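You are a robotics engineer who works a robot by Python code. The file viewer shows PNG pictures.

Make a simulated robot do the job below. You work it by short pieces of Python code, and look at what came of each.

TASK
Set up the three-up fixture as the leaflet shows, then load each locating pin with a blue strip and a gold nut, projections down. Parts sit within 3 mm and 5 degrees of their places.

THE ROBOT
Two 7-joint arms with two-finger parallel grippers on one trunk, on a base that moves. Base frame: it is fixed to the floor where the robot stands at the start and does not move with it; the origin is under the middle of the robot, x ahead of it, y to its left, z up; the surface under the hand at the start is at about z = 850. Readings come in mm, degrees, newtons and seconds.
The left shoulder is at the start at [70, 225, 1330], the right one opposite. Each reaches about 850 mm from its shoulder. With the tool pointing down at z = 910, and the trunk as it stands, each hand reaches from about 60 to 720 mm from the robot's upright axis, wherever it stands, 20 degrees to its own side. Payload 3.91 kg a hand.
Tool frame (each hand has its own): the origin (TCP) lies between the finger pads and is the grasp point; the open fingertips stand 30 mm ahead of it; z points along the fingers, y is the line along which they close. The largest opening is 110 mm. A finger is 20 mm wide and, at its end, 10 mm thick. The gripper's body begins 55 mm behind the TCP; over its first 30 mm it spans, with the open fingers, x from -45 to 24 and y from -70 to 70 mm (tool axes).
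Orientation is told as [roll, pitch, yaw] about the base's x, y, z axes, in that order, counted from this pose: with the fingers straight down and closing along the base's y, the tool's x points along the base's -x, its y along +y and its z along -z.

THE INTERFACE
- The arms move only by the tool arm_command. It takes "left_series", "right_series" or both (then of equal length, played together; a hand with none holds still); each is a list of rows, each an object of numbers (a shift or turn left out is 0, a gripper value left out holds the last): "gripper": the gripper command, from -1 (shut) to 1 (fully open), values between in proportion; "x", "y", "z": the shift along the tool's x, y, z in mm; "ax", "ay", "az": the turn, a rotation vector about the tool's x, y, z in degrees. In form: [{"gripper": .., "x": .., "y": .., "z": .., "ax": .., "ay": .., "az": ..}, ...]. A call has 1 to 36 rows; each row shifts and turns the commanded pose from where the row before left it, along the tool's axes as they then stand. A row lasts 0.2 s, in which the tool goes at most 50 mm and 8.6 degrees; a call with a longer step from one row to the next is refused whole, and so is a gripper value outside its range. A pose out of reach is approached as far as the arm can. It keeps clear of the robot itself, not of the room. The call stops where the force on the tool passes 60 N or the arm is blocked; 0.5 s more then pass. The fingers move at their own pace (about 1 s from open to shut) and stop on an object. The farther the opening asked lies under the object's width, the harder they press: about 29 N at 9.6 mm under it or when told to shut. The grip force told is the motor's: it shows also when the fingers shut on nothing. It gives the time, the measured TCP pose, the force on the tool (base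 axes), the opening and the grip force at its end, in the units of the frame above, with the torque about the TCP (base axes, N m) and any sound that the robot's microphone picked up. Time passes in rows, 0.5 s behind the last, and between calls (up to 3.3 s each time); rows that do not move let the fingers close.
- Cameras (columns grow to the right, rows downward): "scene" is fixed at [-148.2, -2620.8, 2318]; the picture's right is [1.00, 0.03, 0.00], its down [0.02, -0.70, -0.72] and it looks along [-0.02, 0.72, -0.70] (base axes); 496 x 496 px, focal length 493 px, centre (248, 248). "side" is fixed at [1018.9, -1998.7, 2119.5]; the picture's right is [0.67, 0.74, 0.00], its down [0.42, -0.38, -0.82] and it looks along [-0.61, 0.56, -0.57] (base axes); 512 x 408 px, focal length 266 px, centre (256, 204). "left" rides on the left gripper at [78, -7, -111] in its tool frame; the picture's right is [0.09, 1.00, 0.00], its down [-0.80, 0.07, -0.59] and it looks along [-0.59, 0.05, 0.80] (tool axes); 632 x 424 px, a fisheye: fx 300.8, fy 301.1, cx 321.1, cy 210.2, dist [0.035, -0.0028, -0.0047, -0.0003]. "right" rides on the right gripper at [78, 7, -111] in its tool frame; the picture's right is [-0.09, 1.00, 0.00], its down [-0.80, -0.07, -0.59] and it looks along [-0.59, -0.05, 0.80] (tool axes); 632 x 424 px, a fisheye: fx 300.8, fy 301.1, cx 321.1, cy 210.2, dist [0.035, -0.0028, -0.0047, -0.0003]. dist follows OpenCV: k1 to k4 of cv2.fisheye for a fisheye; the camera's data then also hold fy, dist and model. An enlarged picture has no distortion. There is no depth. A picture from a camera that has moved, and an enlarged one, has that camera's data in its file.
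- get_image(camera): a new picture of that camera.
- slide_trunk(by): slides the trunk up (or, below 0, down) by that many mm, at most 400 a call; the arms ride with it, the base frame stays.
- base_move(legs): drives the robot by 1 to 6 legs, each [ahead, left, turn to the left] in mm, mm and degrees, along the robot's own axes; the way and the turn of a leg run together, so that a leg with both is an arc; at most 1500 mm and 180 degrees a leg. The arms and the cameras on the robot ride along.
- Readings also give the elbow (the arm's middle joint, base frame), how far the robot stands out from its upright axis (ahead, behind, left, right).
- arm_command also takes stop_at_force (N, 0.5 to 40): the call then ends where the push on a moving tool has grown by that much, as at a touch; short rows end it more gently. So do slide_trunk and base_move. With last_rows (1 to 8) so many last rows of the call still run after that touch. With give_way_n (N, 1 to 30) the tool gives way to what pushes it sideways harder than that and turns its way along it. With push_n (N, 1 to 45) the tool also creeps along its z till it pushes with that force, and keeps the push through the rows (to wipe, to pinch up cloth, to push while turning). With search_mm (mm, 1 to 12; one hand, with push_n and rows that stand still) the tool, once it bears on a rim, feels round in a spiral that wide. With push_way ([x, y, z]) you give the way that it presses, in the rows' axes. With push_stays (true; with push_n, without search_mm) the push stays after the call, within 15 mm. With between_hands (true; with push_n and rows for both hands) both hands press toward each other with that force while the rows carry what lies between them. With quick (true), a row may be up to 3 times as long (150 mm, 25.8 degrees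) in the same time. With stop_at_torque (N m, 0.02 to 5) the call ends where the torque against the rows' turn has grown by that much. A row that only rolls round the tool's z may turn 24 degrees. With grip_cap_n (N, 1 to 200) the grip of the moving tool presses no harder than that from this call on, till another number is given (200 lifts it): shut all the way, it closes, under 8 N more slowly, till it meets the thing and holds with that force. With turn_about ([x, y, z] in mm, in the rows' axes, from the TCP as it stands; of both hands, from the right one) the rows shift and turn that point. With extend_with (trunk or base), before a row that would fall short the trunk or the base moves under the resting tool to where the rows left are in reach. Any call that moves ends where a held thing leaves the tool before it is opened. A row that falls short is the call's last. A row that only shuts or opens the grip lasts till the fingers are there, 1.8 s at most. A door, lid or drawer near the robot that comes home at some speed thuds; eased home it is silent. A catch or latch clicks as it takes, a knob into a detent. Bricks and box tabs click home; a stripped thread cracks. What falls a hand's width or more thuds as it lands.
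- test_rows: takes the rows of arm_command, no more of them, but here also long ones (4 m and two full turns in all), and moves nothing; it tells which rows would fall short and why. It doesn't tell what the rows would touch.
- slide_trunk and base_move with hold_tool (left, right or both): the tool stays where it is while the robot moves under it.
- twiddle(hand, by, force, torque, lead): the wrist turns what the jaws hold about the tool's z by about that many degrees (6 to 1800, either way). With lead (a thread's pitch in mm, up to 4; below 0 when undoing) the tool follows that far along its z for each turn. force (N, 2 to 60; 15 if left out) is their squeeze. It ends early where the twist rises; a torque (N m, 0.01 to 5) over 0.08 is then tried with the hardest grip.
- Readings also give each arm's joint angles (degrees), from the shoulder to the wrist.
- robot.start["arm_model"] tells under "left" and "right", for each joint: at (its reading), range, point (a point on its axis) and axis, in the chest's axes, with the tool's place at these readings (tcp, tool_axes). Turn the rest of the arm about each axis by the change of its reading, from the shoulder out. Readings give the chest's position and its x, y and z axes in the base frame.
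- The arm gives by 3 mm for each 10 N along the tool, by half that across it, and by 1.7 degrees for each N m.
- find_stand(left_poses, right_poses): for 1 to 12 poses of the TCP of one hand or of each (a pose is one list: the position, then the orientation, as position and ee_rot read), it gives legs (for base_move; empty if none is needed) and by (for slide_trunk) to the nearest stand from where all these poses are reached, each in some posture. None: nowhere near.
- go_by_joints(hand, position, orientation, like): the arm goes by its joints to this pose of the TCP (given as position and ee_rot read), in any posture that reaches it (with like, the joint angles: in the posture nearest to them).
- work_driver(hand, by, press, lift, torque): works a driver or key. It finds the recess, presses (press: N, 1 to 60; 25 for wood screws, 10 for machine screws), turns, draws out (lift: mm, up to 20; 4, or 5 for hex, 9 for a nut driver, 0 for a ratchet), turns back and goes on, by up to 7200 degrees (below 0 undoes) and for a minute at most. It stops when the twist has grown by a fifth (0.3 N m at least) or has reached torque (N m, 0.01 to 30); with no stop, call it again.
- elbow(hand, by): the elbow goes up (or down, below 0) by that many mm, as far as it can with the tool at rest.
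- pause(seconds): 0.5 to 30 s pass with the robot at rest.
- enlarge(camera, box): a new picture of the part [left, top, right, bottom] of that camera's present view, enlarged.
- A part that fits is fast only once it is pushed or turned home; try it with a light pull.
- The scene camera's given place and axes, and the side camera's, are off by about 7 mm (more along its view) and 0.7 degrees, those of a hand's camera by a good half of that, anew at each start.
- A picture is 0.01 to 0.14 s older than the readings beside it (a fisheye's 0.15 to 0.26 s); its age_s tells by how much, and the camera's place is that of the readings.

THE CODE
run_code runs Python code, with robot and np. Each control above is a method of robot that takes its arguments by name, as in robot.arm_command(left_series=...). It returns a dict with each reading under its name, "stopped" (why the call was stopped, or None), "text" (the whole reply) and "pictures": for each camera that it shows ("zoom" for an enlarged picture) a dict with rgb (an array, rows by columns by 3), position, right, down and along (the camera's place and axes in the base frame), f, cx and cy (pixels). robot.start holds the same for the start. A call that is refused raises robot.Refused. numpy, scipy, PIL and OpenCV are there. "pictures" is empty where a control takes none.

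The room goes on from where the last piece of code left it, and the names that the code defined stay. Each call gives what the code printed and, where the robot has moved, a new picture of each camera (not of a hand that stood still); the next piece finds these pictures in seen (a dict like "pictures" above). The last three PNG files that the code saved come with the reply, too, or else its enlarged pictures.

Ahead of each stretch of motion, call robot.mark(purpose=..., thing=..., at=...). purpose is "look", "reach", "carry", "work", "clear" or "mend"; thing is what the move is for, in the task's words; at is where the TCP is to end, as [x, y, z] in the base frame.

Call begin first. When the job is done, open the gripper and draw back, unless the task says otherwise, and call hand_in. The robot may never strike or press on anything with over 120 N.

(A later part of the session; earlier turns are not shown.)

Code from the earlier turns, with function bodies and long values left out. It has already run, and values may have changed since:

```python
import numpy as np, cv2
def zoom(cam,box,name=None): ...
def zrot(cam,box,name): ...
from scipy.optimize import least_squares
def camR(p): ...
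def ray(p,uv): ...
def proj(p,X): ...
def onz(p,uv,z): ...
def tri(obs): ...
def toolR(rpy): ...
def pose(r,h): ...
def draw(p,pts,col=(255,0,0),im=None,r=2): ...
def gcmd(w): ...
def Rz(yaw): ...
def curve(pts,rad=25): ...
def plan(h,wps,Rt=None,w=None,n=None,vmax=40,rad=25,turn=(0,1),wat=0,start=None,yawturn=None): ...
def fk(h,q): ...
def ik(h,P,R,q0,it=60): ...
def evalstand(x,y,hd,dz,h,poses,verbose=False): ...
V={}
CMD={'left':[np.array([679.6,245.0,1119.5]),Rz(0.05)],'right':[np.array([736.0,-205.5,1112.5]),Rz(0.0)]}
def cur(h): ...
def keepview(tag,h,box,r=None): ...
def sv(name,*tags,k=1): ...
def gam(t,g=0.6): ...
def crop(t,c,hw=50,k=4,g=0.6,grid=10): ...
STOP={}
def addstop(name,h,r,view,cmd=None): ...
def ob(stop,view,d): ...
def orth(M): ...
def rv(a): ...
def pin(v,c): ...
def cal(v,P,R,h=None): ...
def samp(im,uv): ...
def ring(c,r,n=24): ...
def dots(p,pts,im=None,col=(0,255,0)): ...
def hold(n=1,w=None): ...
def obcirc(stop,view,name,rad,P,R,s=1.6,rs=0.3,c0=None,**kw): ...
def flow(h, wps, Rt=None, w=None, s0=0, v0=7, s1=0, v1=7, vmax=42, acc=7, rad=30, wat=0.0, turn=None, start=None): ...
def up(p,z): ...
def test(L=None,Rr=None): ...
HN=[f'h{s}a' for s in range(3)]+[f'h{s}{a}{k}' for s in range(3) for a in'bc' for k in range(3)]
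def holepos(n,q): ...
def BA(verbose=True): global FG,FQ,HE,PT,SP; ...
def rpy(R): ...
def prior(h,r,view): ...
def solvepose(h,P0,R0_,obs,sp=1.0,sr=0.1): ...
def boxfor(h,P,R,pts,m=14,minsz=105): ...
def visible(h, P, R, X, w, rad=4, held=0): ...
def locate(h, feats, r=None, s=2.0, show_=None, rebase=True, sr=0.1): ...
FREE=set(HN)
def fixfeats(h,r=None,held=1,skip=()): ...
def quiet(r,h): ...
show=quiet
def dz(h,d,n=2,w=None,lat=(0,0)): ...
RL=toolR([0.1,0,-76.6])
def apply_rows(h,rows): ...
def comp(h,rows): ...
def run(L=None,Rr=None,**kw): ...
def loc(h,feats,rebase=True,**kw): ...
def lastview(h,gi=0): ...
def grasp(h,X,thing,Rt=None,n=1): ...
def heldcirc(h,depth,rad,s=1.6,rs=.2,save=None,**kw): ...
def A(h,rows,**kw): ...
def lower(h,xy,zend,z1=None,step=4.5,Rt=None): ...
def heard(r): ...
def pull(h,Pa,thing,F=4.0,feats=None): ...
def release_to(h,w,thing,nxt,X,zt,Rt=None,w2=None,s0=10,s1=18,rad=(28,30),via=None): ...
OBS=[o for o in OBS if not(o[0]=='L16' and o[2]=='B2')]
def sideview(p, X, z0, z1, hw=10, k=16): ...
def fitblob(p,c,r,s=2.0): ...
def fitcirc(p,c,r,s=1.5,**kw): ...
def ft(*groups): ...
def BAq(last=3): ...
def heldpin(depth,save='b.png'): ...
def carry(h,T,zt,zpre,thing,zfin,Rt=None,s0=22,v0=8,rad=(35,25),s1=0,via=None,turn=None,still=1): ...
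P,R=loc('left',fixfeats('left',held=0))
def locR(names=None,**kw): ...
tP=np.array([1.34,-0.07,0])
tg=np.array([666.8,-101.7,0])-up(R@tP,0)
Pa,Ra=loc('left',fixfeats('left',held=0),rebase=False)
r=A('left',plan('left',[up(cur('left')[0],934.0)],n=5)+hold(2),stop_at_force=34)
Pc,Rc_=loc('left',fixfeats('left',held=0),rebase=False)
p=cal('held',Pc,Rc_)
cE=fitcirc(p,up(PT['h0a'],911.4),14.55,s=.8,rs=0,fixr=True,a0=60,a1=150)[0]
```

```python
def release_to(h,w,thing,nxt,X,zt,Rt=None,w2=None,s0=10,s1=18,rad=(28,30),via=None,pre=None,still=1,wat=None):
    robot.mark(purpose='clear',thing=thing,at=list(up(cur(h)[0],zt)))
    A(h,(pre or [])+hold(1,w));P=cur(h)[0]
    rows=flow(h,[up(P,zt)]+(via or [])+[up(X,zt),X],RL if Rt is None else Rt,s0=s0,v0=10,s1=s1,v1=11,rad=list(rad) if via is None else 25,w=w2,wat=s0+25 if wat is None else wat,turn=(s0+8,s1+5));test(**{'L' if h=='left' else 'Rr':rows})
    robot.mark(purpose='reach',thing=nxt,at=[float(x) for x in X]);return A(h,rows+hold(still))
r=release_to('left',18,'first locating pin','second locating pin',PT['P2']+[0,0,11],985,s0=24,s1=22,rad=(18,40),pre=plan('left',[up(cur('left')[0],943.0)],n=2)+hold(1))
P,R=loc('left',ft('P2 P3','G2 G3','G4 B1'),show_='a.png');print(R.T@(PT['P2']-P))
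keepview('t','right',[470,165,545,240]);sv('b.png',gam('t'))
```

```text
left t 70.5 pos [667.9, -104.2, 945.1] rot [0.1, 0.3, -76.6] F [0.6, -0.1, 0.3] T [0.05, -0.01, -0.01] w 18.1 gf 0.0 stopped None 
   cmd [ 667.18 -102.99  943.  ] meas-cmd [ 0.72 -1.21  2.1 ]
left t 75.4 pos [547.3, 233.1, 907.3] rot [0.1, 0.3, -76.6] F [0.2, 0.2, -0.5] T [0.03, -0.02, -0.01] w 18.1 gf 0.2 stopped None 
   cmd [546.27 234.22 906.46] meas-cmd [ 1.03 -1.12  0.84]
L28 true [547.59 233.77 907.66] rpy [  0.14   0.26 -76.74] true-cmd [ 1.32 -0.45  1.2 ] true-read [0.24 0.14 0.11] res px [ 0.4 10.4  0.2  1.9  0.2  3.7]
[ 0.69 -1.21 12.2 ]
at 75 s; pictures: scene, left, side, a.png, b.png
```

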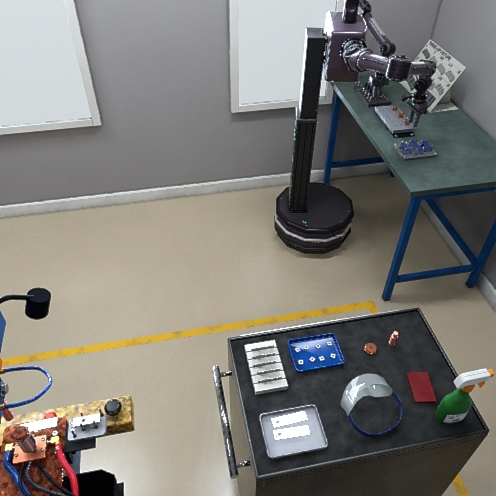

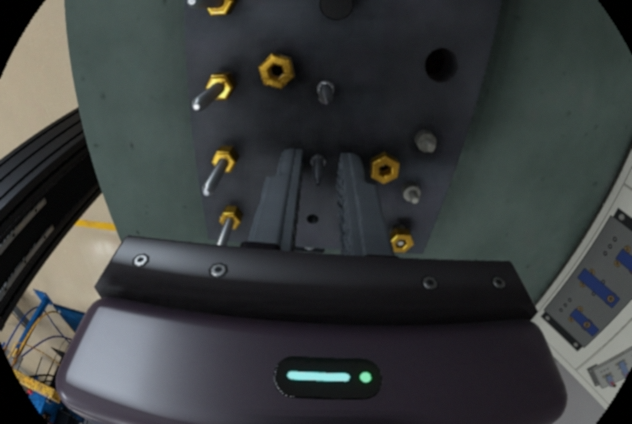

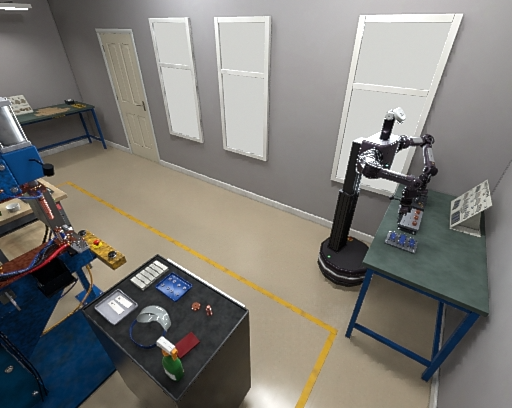

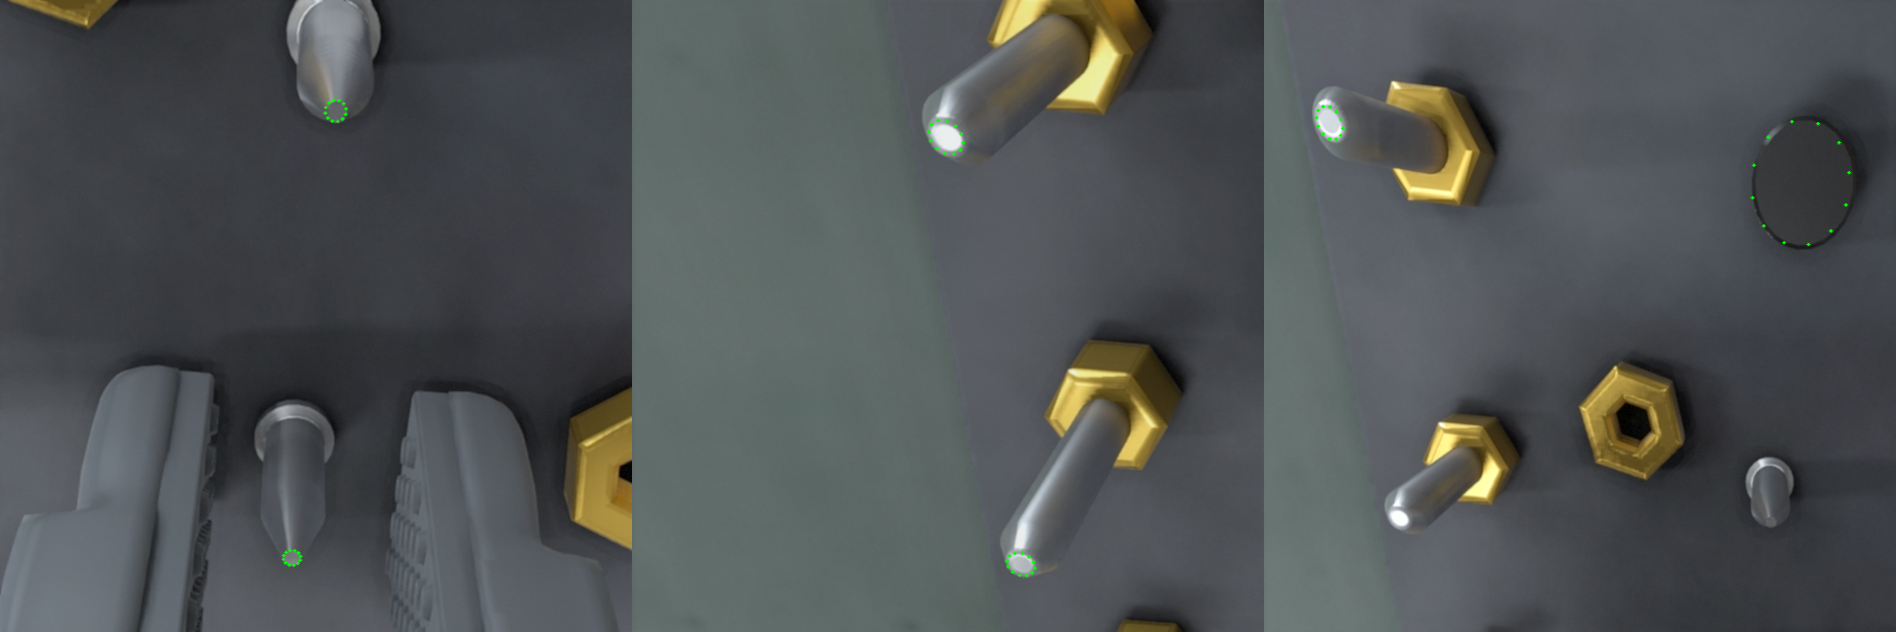

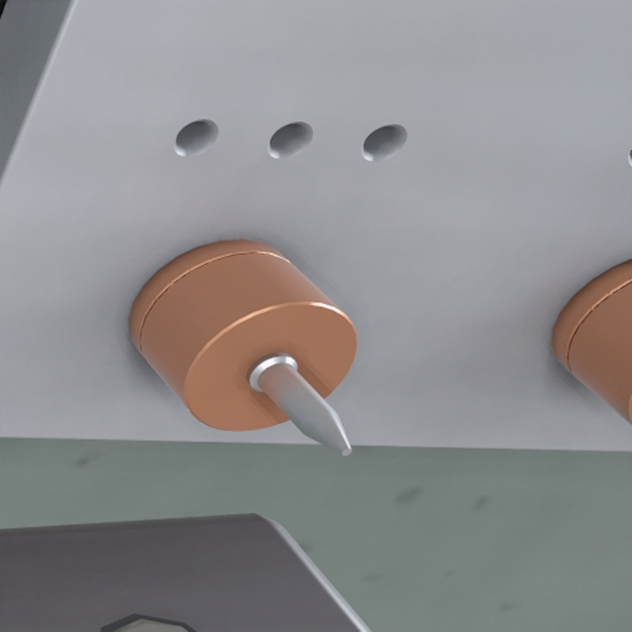

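```python
def grasp(h,X,thing,Rt=None,n=1,still=1):
    robot.mark(purpose='reach',thing=thing,at=[float(x) for x in X])
    return A(h,plan(h,[X],Rt,n=n)+hold(1,0)+hold(still))
r=grasp('left',PT['P2']+[0,0,10.2]-RL@[0.7,0,0],'second locating pin',n=2)
P,R=loc('left',ft('G2 G3','G4 B1','S1'));tP=R.T@(PT['P2']-P);print('pin in tool',tP)
keepview('held0','left',[268,125,373,230]);assert 4<r['left_gripper_width']<6
r=carry('left',PT['h1a']-RL@up(tP,0),980,964,'second locating pin',945,s0=16,rad=(45,25))
P,R=loc('left',fixfeats('left',held=0))
def bottom(target,depth,rad,tP,a=(10,195),ar=(150,345),bl=(268,105,373,210),extra=None):
    # lower end of the held part from both hand cameras
    P,R=SP[[s for s in STOP if s[0]=='L'][-1]]
    PR,RR=locR([n for n in HN if n in FREE and n in RVIS],rebase=True)
    b=P+R@np.array([tP[0],tP[1],depth]);keepview('hl','left',bl);keepview('hr','right',boxfor('right',PR,RR,[b],minsz=60))
    pl,pr=cal('hl',P,R),cal('hr',PR,RR)
    cl=fitcirc(pl,b,rad,s=1,rs=0,fixr=True,a0=a[0],a1=a[1]);cr=fitcirc(pr,b,rad,s=1,rs=0,fixr=True,a0=ar[0],a1=ar[1])
    X,e=tri([(pl,proj(pl,cl[0])),(pr,proj(pr,cr[0]))]);print('left',R.T@(cl[0]-P),round(cl[2],3),'right',R.T@(cr[0]-P),round(cr[2],3),'both',R.T@(X-P),round(e[0],2))
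    pts=np.vstack([ring(X,rad,16),ring(target,3.75,16)]+([] if extra is None else [extra]))
    sv('a.png',crop(dots(pl,pts),proj(pl,X)+[0,60],160,2,1,1000),crop(dots(pr,pts),proj(pr,X),160,2,1,1000));return R.T@(X-P)
RVIS=[n for n in HN if n[2]=='c' and n[1]!='2']+['h0b0','h0b1','h0b2']
tB=bottom(up(PT['h1a'],911.4),tP[2]+37.2,2.95,tP)
keepview('held','left',[268,125,373,230]);sv('b.png',crop('held0',(320,300),110,3,0.7,20),crop('held',(320,300),110,3,0.7,20))
```

```text
left t 76.8 pos [546.9, 232.9, 906.8] rot [0.1, 0.3, -76.6] F [0.8, 0.6, 1.1] T [-0.02, -0.04, 0.0] w 4.8 gf 28.9 stopped None 
   cmd [546.43 233.54 905.66] meas-cmd [ 0.47 -0.64  1.14]
L29 true [546.37 232.81 905.95] rpy [  0.12   0.09 -76.59] true-cmd [-0.07 -0.74  0.29] true-read [-0.61 -0.21  0.29] res px [1.3 0.4 0.8 3.9 0.3]
pin in tool [ 1.38  0.21 10.49]
left t 81.1 pos [647.8, -20.0, 962.4] rot [0.1, 0.3, -76.6] F [0.1, 0.0, 0.0] T [0.01, 0.02, -0.02] w 4.8 gf 28.7 stopped None 
   cmd [647.32 -20.61 964.  ] meas-cmd [ 0.48  0.61 -1.6 ]
L30 true [647.26 -21.09 962.73] rpy [  0.11   0.22 -76.59] true-cmd [-0.06 -0.48 -1.27] true-read [-0.21 -0.54  0.77] res px [0.2 0.1 0.1 0.2 0.2 0.1 0.1 0.1 0.1]
R31 true [ 619.13 -341.3  1050.9 ] rpy [ 0.04  0.06 19.88] true-cmd [ 0.11 -0.12  0.08] true-read [-0.05  0.83 -0.65] res px [0.3 0.2 0.3 0.  0.1 0.2 0.2 0.3 0.1]
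left [ 2.1  -0.13 47.69] 0.025 right [ 0.12 -0.95 47.68] 0.102 both [ 1.55 -0.1  48.86] 0.01
at 81 s; pictures: scene, left, side, a.png, b.png
```

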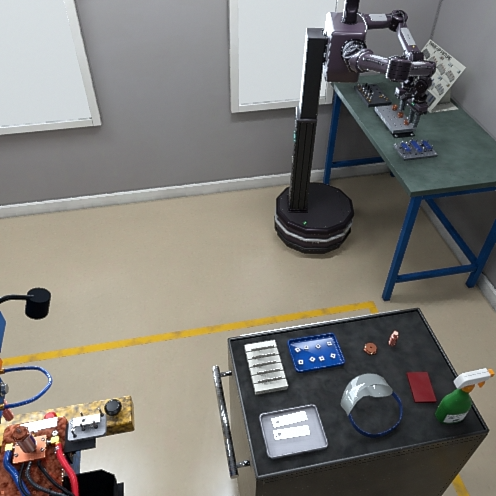

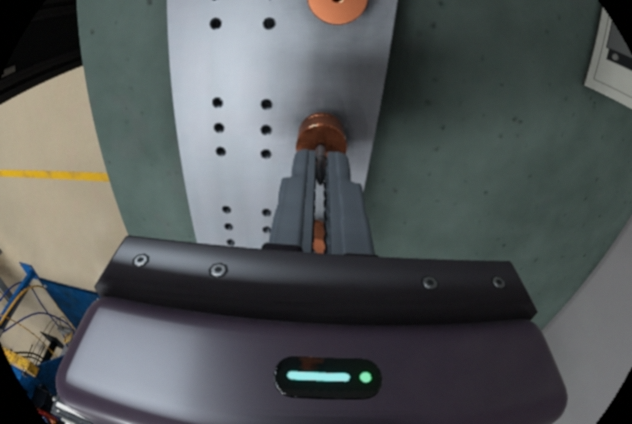

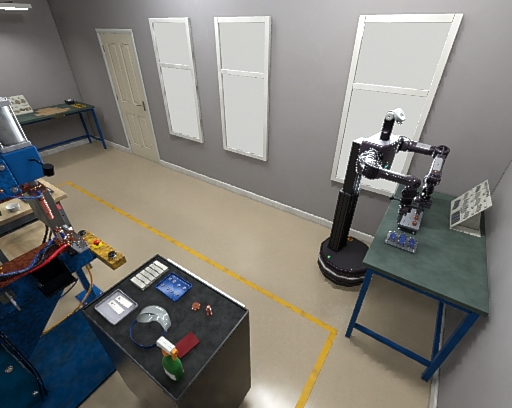

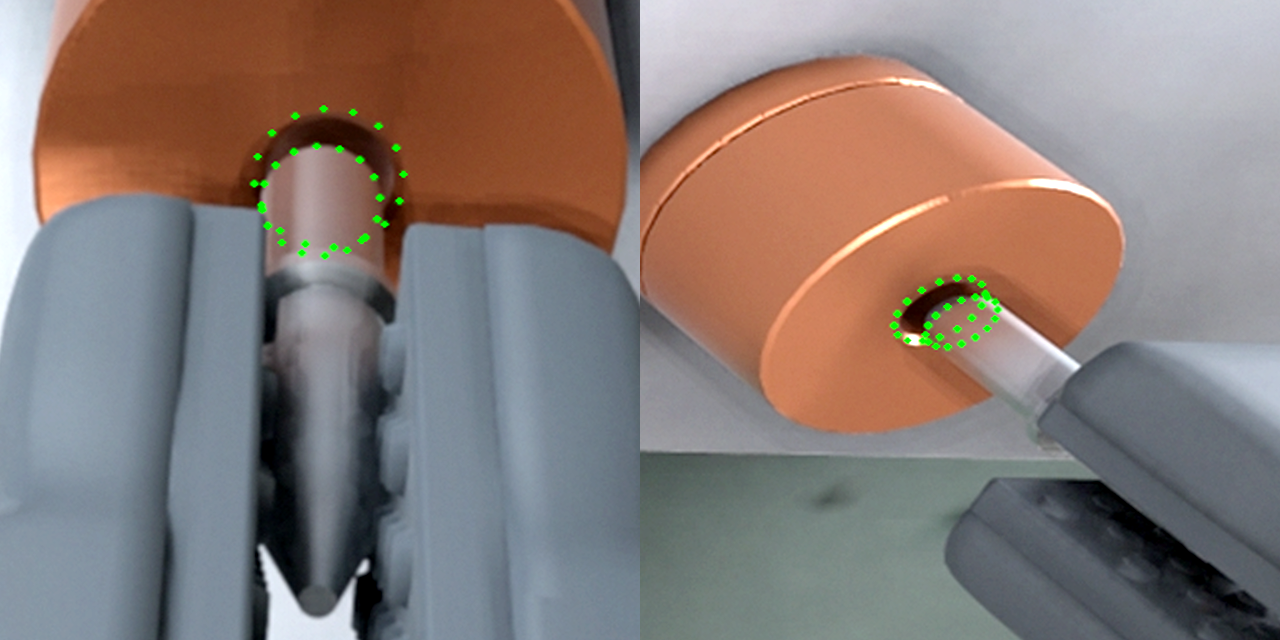

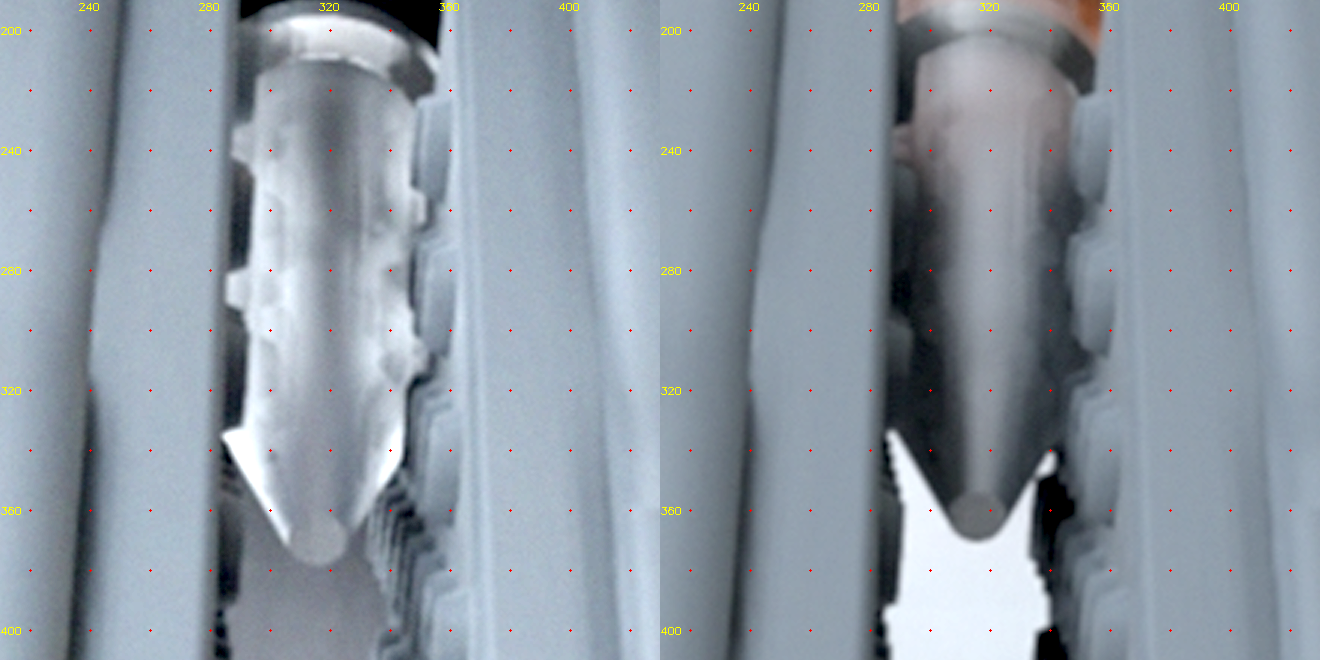

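```python
def insert(hole,tB,zseat,thing,press=6.0,gap=4.0,h='left'):
    P,R=cur(h);Rs=SP[[s for s in STOP if s[0]=='L'][-1]][1];tg=up(hole,0)-up(Rs@np.array([tB[0],tB[1],0]),0)
    robot.mark(purpose='carry',thing=thing,at=list(up(tg,zseat)))
    r=A(h,lower(h,tg,zseat+gap,z1=P[2]-min(1.5,0.4*(P[2]-tB[2]-hole[2])),step=4),stop_at_force=5)
    if r['stopped']: return r,None
    robot.mark(purpose='work',thing=thing,at=list(up(tg,zseat)))
    r=A(h,plan(h,[up(tg,zseat-press)],n=4)+hold(1),stop_at_force=24)
    Pa,Ra=loc(h,fixfeats(h,held=0),rebase=False);return r,Pa
r,Pa=insert(up(PT['h1a'],911.4),tB,947.0,'second locating pin')
keepview('held','left',[268,125,373,230]);sv('a.png',gam('held'))
```

```text
left t 82.5 pos [647.4, -18.7, 952.6] rot [0.2, 0.0, -76.7] F [1.3, -2.4, 0.8] T [-0.1, -0.06, -0.01] w 4.9 gf 29.2 stopped None 
   cmd [647.67 -20.7  951.  ] meas-cmd [-0.27  2.    1.6 ]
left t 83.7 pos [647.4, -21.4, 948.3] rot [0.2, 0.1, -76.7] F [0.2, 0.0, 13.7] T [0.0, 0.01, -0.02] w 5.0 gf 29.2 stopped None 
   cmd [647.67 -20.7  941.  ] meas-cmd [-0.27 -0.7   7.3 ]
L32 true [647.53 -20.44 947.19] rpy [  0.29   0.15 -76.63] true-cmd [-0.13  0.26  6.19] true-read [-0.09  0.62 -0.45] res px [0.5 0.1 0.1 0.3 0.6 0.1 0.2 0.2 0.2]
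at 84 s; pictures: scene, left, side, a.png
```

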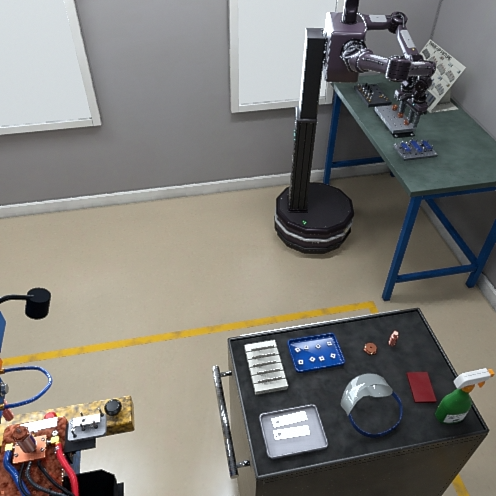

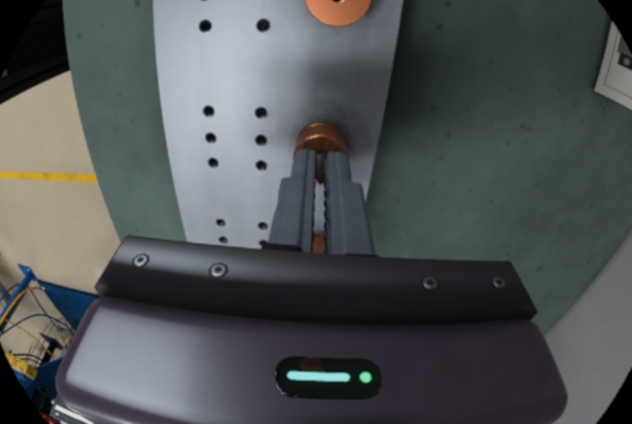

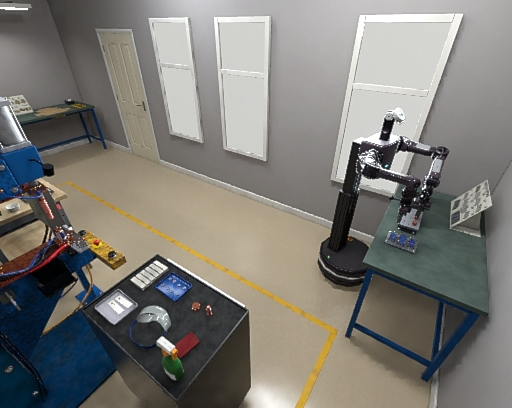

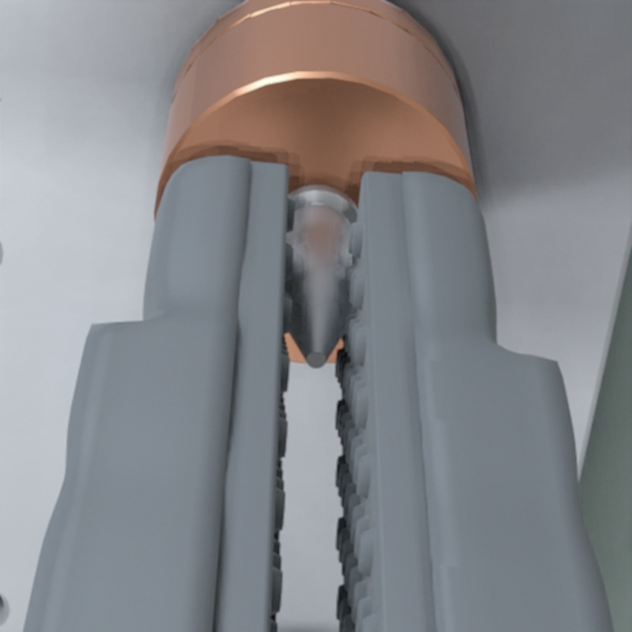

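```python
R3=toolR([0,0,-25])
def unload(h,Pa,off=0.2): return plan(h,[up(cur(h)[0],Pa[2]+off)],n=2)+hold(1)
r=release_to('left',18,'second locating pin','third locating pin',PT['P3']+[0,0,12],982,Rt=R3,s0=24,s1=24,rad=(18,36),pre=unload('left',Pa,-0.3))
P,R=loc('left',ft('P3','G3 G4','B1','S1'),show_='a.png');print(R.T@(PT['P3']-P))
```

```text
left t 85.2 pos [647.1, -19.3, 949.1] rot [0.0, 0.2, -76.7] F [0.0, -0.5, -0.5] T [0.03, 0.0, -0.02] w 17.9 gf 0.1 stopped None 
   cmd [647.67 -20.7  946.89] meas-cmd [-0.57  1.4   2.21]
left t 90.0 pos [538.6, 273.5, 909.7] rot [0.1, 0.0, -25.3] F [-0.2, 1.0, -0.9] T [0.04, 0.01, 0.0] w 17.9 gf 0.0 stopped None 
   cmd [537.05 273.22 907.54] meas-cmd [1.55 0.28 2.16]
L33 true [537.13 275.02 908.27] rpy [ -1.21  -0.73 -25.27] true-cmd [0.08 1.79 0.73] true-read [-0.72  1.41 -1.37] res px [2.  0.4 5.8 3.  1.5]
[-0.53 -1.39 12.77]
at 90 s; pictures: scene, left, side, a.png
```

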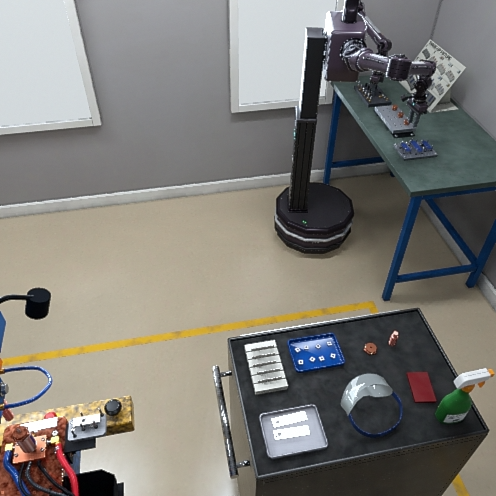

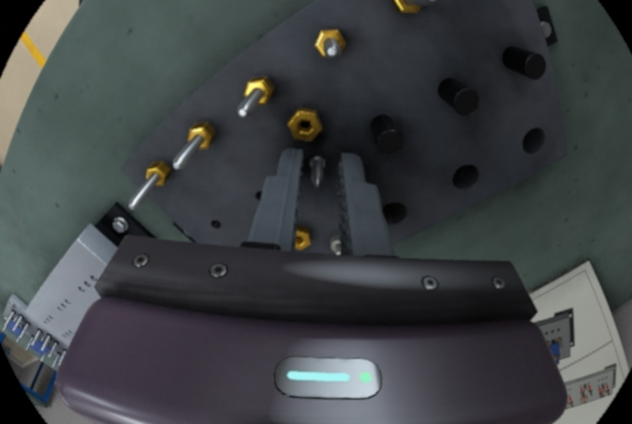

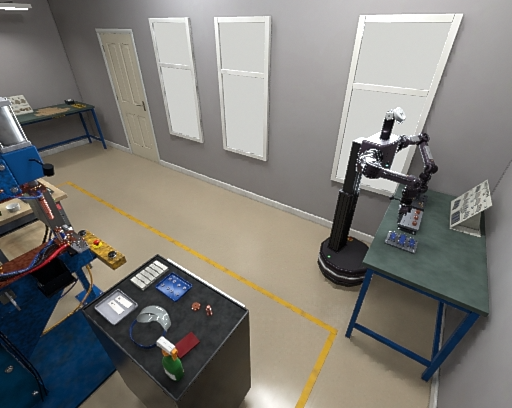

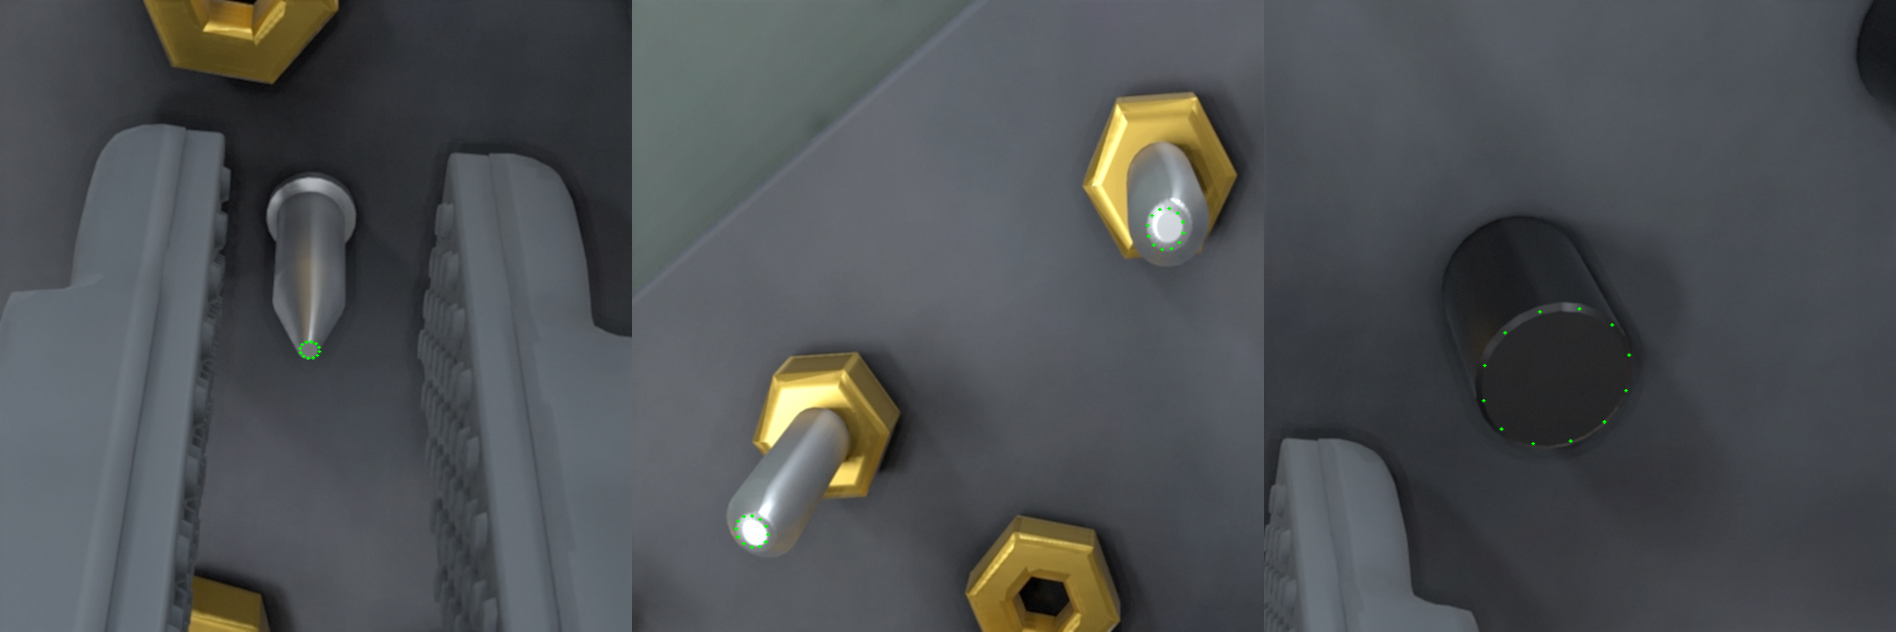

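```python
def dropstop(s):
    global OBS
    OBS=[o for o in OBS if o[0]!=s];STOP.pop(s,None);SP.pop(s,None)
dropstop('L33')
P,R=loc('left',ft('P3','G3 G4','G1 G2','B2'),show_='c.png');t=R.T@(PT['P3']-P);print(t)
assert np.abs(rpy(R)[:2]).max()<0.5
r=grasp('left',PT['P3']+[0,0,9.8]-R3@[0.3,0,0],'third locating pin',n=2)
P,R=loc('left',ft('G3 G4','G1 G2','B2'));tP=R.T@(PT['P3']-P);print('pin in tool',tP);assert 4<r['left_gripper_width']<6
r=carry('left',PT['h2a']-RL@up(tP,0),980,964.5,'third locating pin',945,s0=16,rad=(45,25),turn=(25,10))
P,R=loc('left',fixfeats('left',held=0))
tB=bottom(up(PT['h2a'],911.4),tP[2]+38.3,2.95,tP)
```

```text
L34 true [537.12 275.09 908.41] rpy [ -0.81  -0.42 -25.22] true-cmd [-0.01  0.07  0.13] true-read [-0.73  1.49 -1.24] res px [0.3 0.8 5.5 4.4 3.7 1. ]
[-0.64 -1.54 12.89]
Traceback (most recent call last):
  File "code50", line 7, in <module>
    assert np.abs(rpy(R)[:2]).max()<0.5
           ^^^^^^^^^^^^^^^^^^^^^^^^^^^^
AssertionError
at 90 s; pictures: c.png
```

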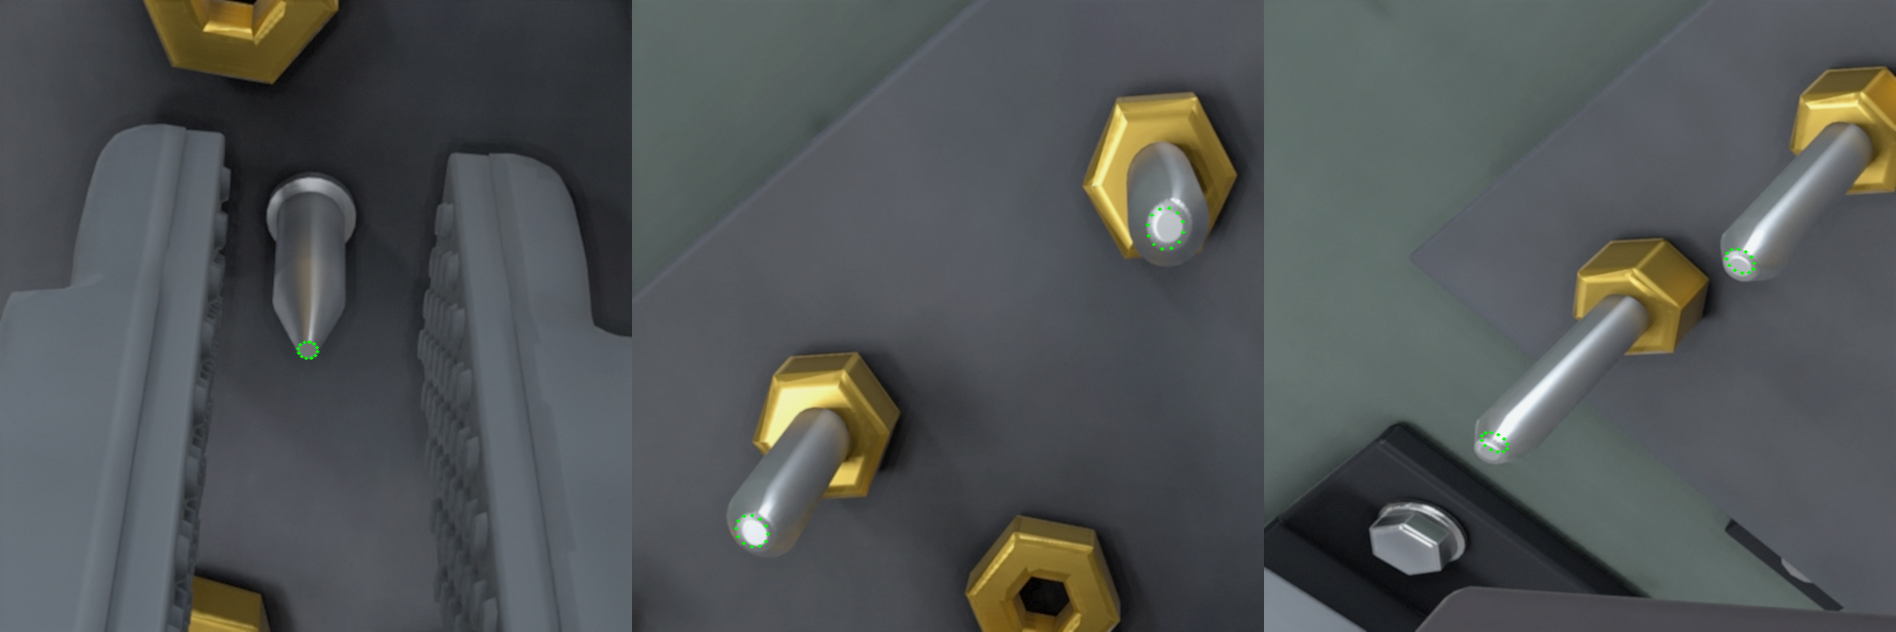

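```python
OBS=[o for o in OBS if o[0]!='L34']
ob('L34','L34_0',dict(P3=(308.5,350)));ob('L34','L34_1',dict(G4=(534,227),G3=(123,531.5)));ob('L34','L34_2',dict(G2=(475,265),G1=(227,448)))
keepview('L34_x','left',[360,30,560,160]);keepview('L34_y','left',[105,200,145,240])
for n in('B1','B2','B3'): obcirc('L34','L34_x',n,6.3,P,R,s=1.2,rs=0.3)
BAq(4)
for n in('P3','B1','B2','B3','G1','G2','G3','G4','G5','S1'):print(n,PT[n])
P,R=SP['L34'];print(R.T@(PT['P3']-P))
sv('a.png',dots(cal('L34_x',P,R),np.vstack([ring(PT[n],6.05) for n in('B1','B2','B3')])))
```

```text
B1 [-0.17 -0.07  0.  ] 6.29 0.104
B2 [-0.16 -0.38  0.  ] 6.35 0.05
B3 [-0.41 -1.32  0.  ] 5.83 0.115
rms 0.4021563411327962 1.5121561413920261 HE [-1.98  1.01  1.91 -0.09  0.3   0.09  1.5  -1.96 -3.5   0.07  0.06  0.2 ] finger [ 0.87  9.75 30.03] FQ [647.33 -19.34 889.56  13.32  84.97  17.51  35.91  67.87]
L30 [647.36 -21.12 962.84] [-0.44 -1.12  0.44 -0.09 -0.03  0.01] rpy [  0.1    0.2  -76.59] [ 0.04 -0.51 -1.16]
R31 [ 619.23 -341.69 1051.13] [ 0.33 -0.39  0.33 -0.03 -0.05  0.08] rpy [ 0.05  0.07 19.88] [ 0.21 -0.51  0.31]
L32 [647.64 -20.49 947.32] [ 0.24  0.91 -0.98  0.08 -0.07  0.06] rpy [  0.29   0.16 -76.64] [-0.02  0.2   6.32]
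L34 [537.1  274.8  908.85] [-1.5   1.3  -0.85 -0.02  0.03  0.06] rpy [  0.07   0.02 -25.24] [-0.03 -0.22  0.58]
big [('L0a', 'S3', array([-2.2, -0.7])), ('L2b', 'G4', array([-2.3, -0.9])), ('R0c', 'G4', array([-1.9,  0.4])), ('R0c', 'B2', array([2.1, 0.3]))]
P3 [537.16 273.18 895.81]
B1 [527.71 311.95 893.17]
B2 [518.48 350.92 893.33]
B3 [509.47 389.84 894.  ]
G1 [506.72 183.72 909.3 ]
G2 [497.58 222.63 909.5 ]
G3 [488.42 261.54 909.57]
G4 [479.27 300.38 909.67]
G5 [470.   339.26 909.82]
S1 [609.94 204.03 884.57]
[-0.74 -1.45 13.04]
at 90 s; pictures: a.png
```

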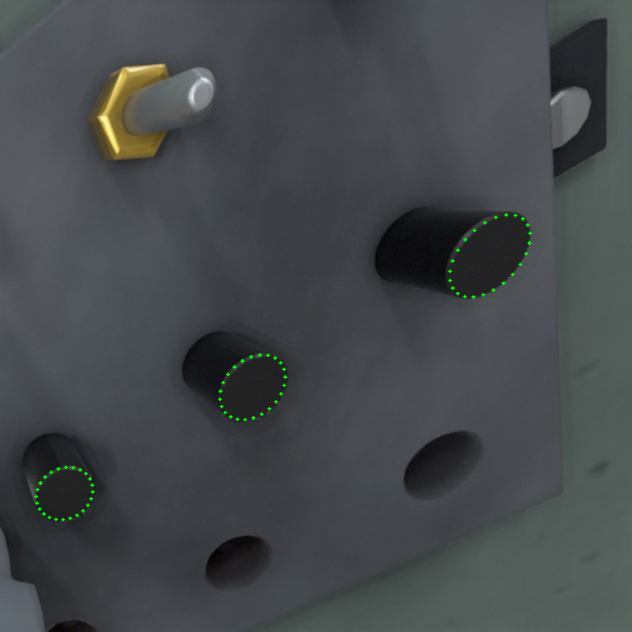

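```python
def solvepose(h,P0,R0_,obs,sp=1.0,sr=0.1):
    c,Rc=HE[h]
    def rp(x):
        P=P0+x[:3];R=rv(x[3:])@R0_
        return np.array([(pin(V[v],Rc@(R.T@(X-P)-c))-uv) for v,X,uv in obs])
    x=np.zeros(6);w=np.ones((len(obs),1))
    for it in range(6):
        x=least_squares(lambda x:np.r_[np.ravel(rp(x)*w/1.0),x[:3]/sp,x[3:]/sr],x).x
        w=1/np.sqrt(1+(np.linalg.norm(rp(x),axis=1,keepdims=True)/1.8)**2)
    return P0+x[:3],rv(x[3:])@R0_,np.abs(rp(x)).max(1)
CMD['left'][0]=P.copy()
r=grasp('left',PT['P3']+[0,0,9.8]-R3@[0.3,0,0],'third locating pin',n=2)
P,R=loc('left',ft('G3 G4','G2','B2'));tP=R.T@(PT['P3']-P);print('pin in tool',tP);assert 4<r['left_gripper_width']<6
r=carry('left',PT['h2a']-RL@up(tP,0),980,964.5,'third locating pin',945,s0=16,rad=(45,25),turn=(25,10))
P,R=loc('left',fixfeats('left',held=0))
tB=bottom(up(PT['h2a'],911.4),tP[2]+38.3,2.95,tP)
```

```text
left t 91.5 pos [538.3, 270.7, 906.2] rot [0.1, 0.1, -25.3] F [1.2, 0.6, -0.1] T [0.06, -0.01, 0.02] w 5.0 gf 28.9 stopped None 
   cmd [537.43 273.06 905.61] meas-cmd [ 0.87 -2.36  0.59]
L35 true [538.94 271.97 904.8 ] rpy [  0.07   0.06 -25.31] true-cmd [ 1.51 -1.08 -0.81] true-read [ 0.74  0.63 -1.01] res px [0.5 1.2 0.7 3.1]
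pin in tool [2.12 0.32 8.99]
left t 95.8 pos [627.0, 62.1, 963.8] rot [0.0, -0.1, -76.5] F [0.4, 0.2, -0.1] T [0.0, -0.03, 0.0] w 5.0 gf 29.2 stopped None 
   cmd [627.93  61.21 964.5 ] meas-cmd [-0.93  0.89 -0.7 ]
L36 true [626.4   60.72 964.89] rpy [  0.06  -0.13 -76.44] true-cmd [-1.53 -0.49  0.39] true-read [-0.62 -1.45  0.27] res px [0.4 0.2 0.3 0.3 0.3 0.3 0.1 0.2]
R37 true [ 619.08 -341.44 1051.31] rpy [ 0.03  0.11 19.85] true-cmd [-0.05 -0.14  0.4 ] true-read [ 0.5  -0.1  -0.81] res px [0.3 0.2 0.2 0.1 0.1 0.2 0.3 0.1 0.2]
left [ 1.74 -0.02 47.29] 0.022 right [ 2.44  0.11 47.29] 0.116 both [ 1.92 -0.08 46.96] 0.04
at 96 s; pictures: scene, left, side, a.png
```

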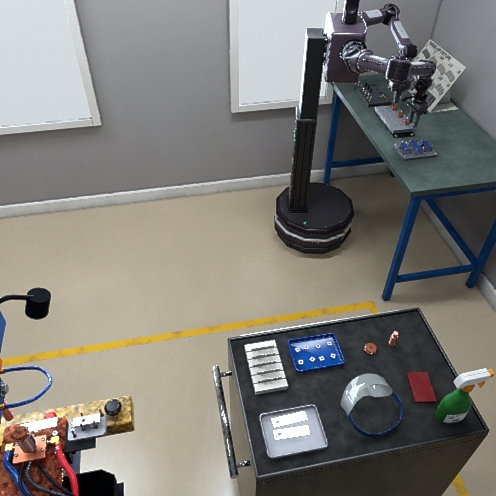

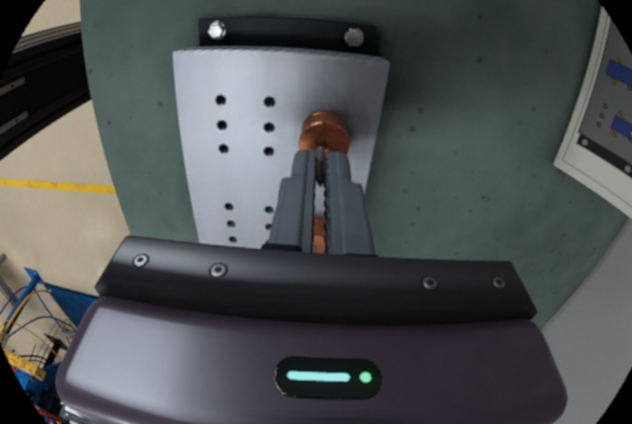

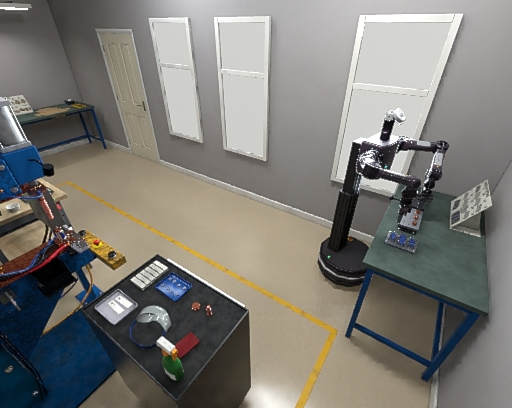

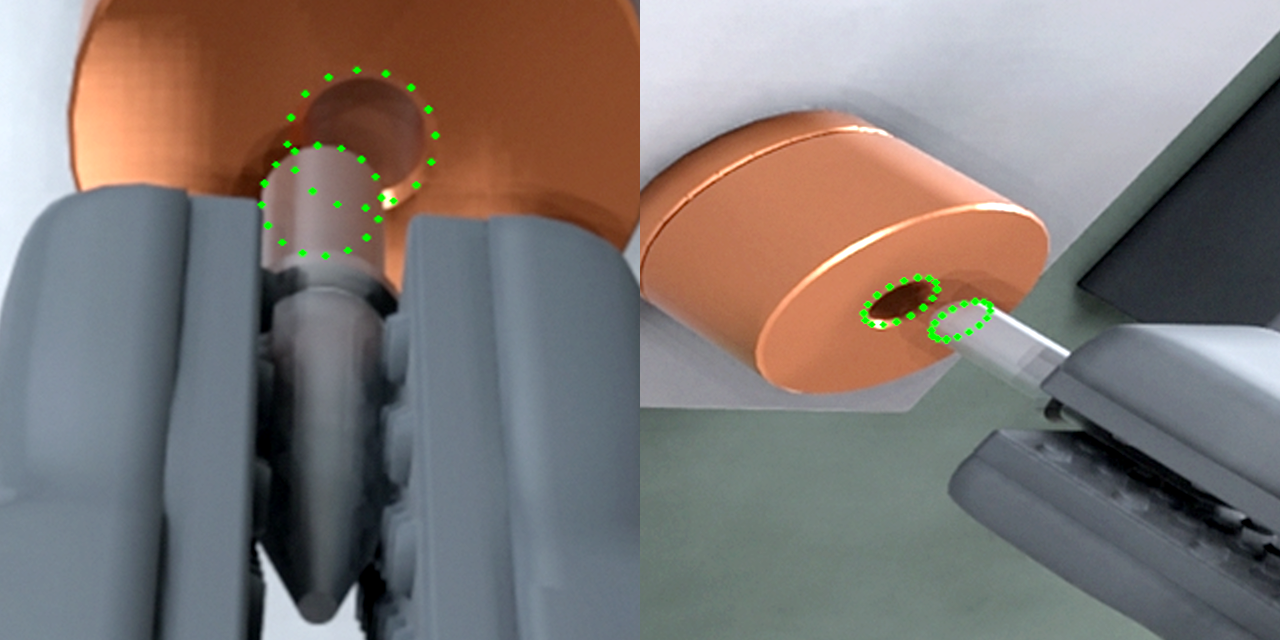

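```python
r=robot.pause(seconds=0.8);show(r,'left')
P,R=loc('left',fixfeats('left',held=0))
r,Pa=insert(up(PT['h2a'],911.4),tB,945.1,'third locating pin',press=4)
keepview('held','left',[268,125,373,230]);sv('a.png',gam('held'))
```

```text
left t 96.6 pos [626.9, 62.1, 963.7] rot [0.0, -0.1, -76.5] F [0.5, -0.3, 0.0] T [0.01, 0.01, 0.01] w 5.0 gf 29.0 stopped None 
L38 true [626.45  61.93 964.26] rpy [  0.06  -0.12 -76.45] true-cmd [ 0.04  1.21 -0.63] true-read [-0.47 -0.24 -0.32] res px [0.3 0.1 0.2 0.3 0.1 0.2 0.1 0.2]
left t 98.2 pos [628.3, 62.1, 948.7] rot [0.0, -0.1, -76.5] F [1.9, 0.1, -0.7] T [-0.01, -0.04, 0.0] w 5.0 gf 29.6 stopped None 
   cmd [628.28  61.5  949.1 ] meas-cmd [ 0.02  0.6  -0.4 ]
left t 99.4 pos [628.3, 61.6, 944.8] rot [0.1, -0.1, -76.5] F [-0.9, -0.2, 9.3] T [0.07, 0.05, -0.03] w 5.0 gf 29.6 stopped None 
   cmd [628.28  61.5  941.1 ] meas-cmd [0.02 0.1  3.7 ]
L39 true [628.24  61.78 944.89] rpy [  0.19  -0.13 -76.47] true-cmd [-0.04  0.28  3.79] true-read [-0.33 -0.1   0.15] res px [0.2 0.1 0.3 0.1 0.5 0.2 0.2]
at 99 s; pictures: scene, left, side, a.png
```

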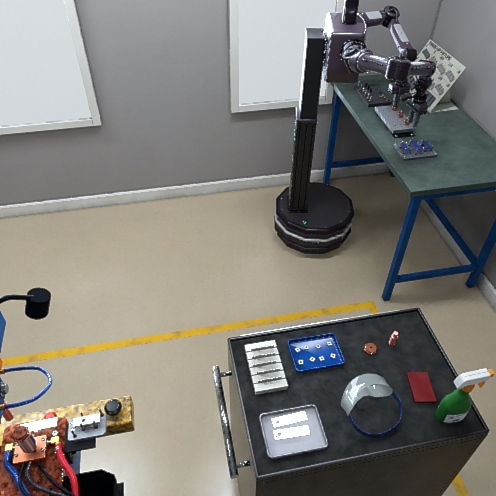

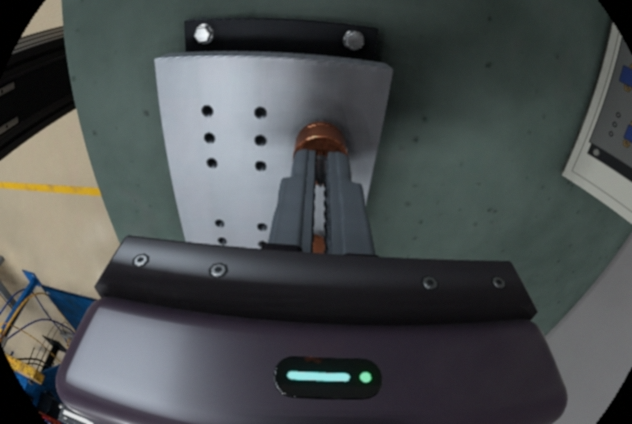

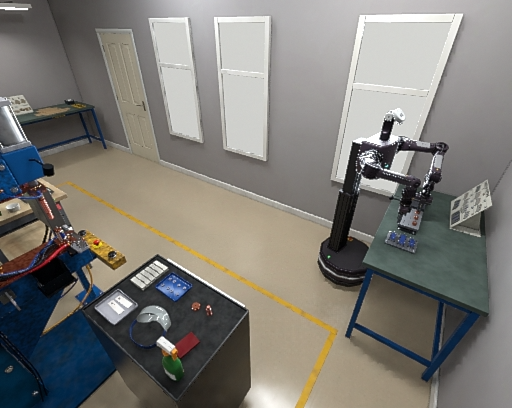

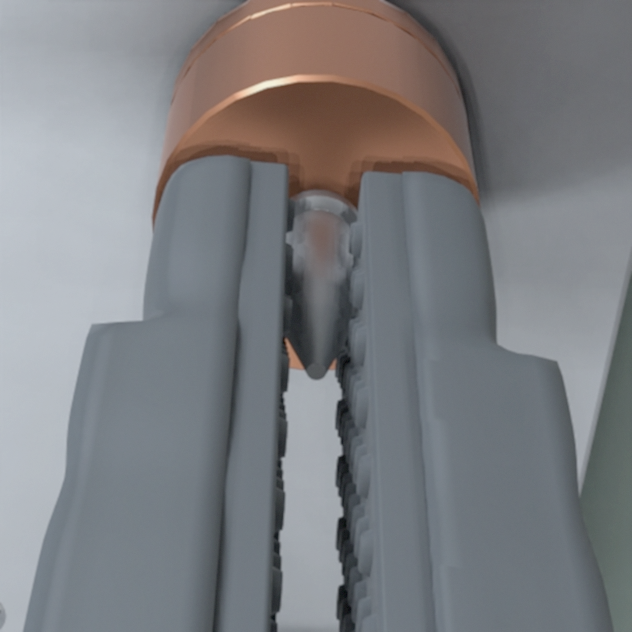

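```python
RB=toolR([0,0,-16.6])
rows=flow('left',[up(cur('left')[0],985),up(PT['h0b1'],985),up(PT['h0b1'],924)],RB);test(rows)
r=release_to('left',24,'third locating pin','first black rest',PT['B1']+[0,0,13.5],982,Rt=RB,s0=24,s1=22,rad=(18,36),pre=unload('left',Pa,0),still=3)
P,R=loc('left',ft('B1','G4 G5','G3','B2'),show_='a.png');print(R.T@(PT['B1']-P))
```

```text
left t 100.7 pos [626.9, 60.1, 946.8] rot [-0.1, 0.1, -76.5] F [-0.3, 0.6, 0.5] T [0.0, 0.01, 0.01] w 23.9 gf 0.1 stopped None 
   cmd [628.28  61.5  944.89] meas-cmd [-1.38 -1.4   1.91]
left t 105.8 pos [527.8, 311.9, 906.9] rot [-0.1, 0.1, -16.7] F [0.5, -0.2, 0.4] T [-0.03, 0.03, -0.03] w 23.9 gf 0.1 stopped None 
   cmd [527.71 311.95 906.67] meas-cmd [ 0.09 -0.05  0.23]
L40 true [527.75 312.37 906.45] rpy [ -0.14   0.14 -16.67] true-cmd [ 0.04  0.42 -0.22] true-read [ 0.16  0.54 -0.65] res px [3.1 0.9 2.2 1.1 2.4]
[-0.11 -0.38 13.28]
at 106 s; pictures: scene, left, side, a.png
```

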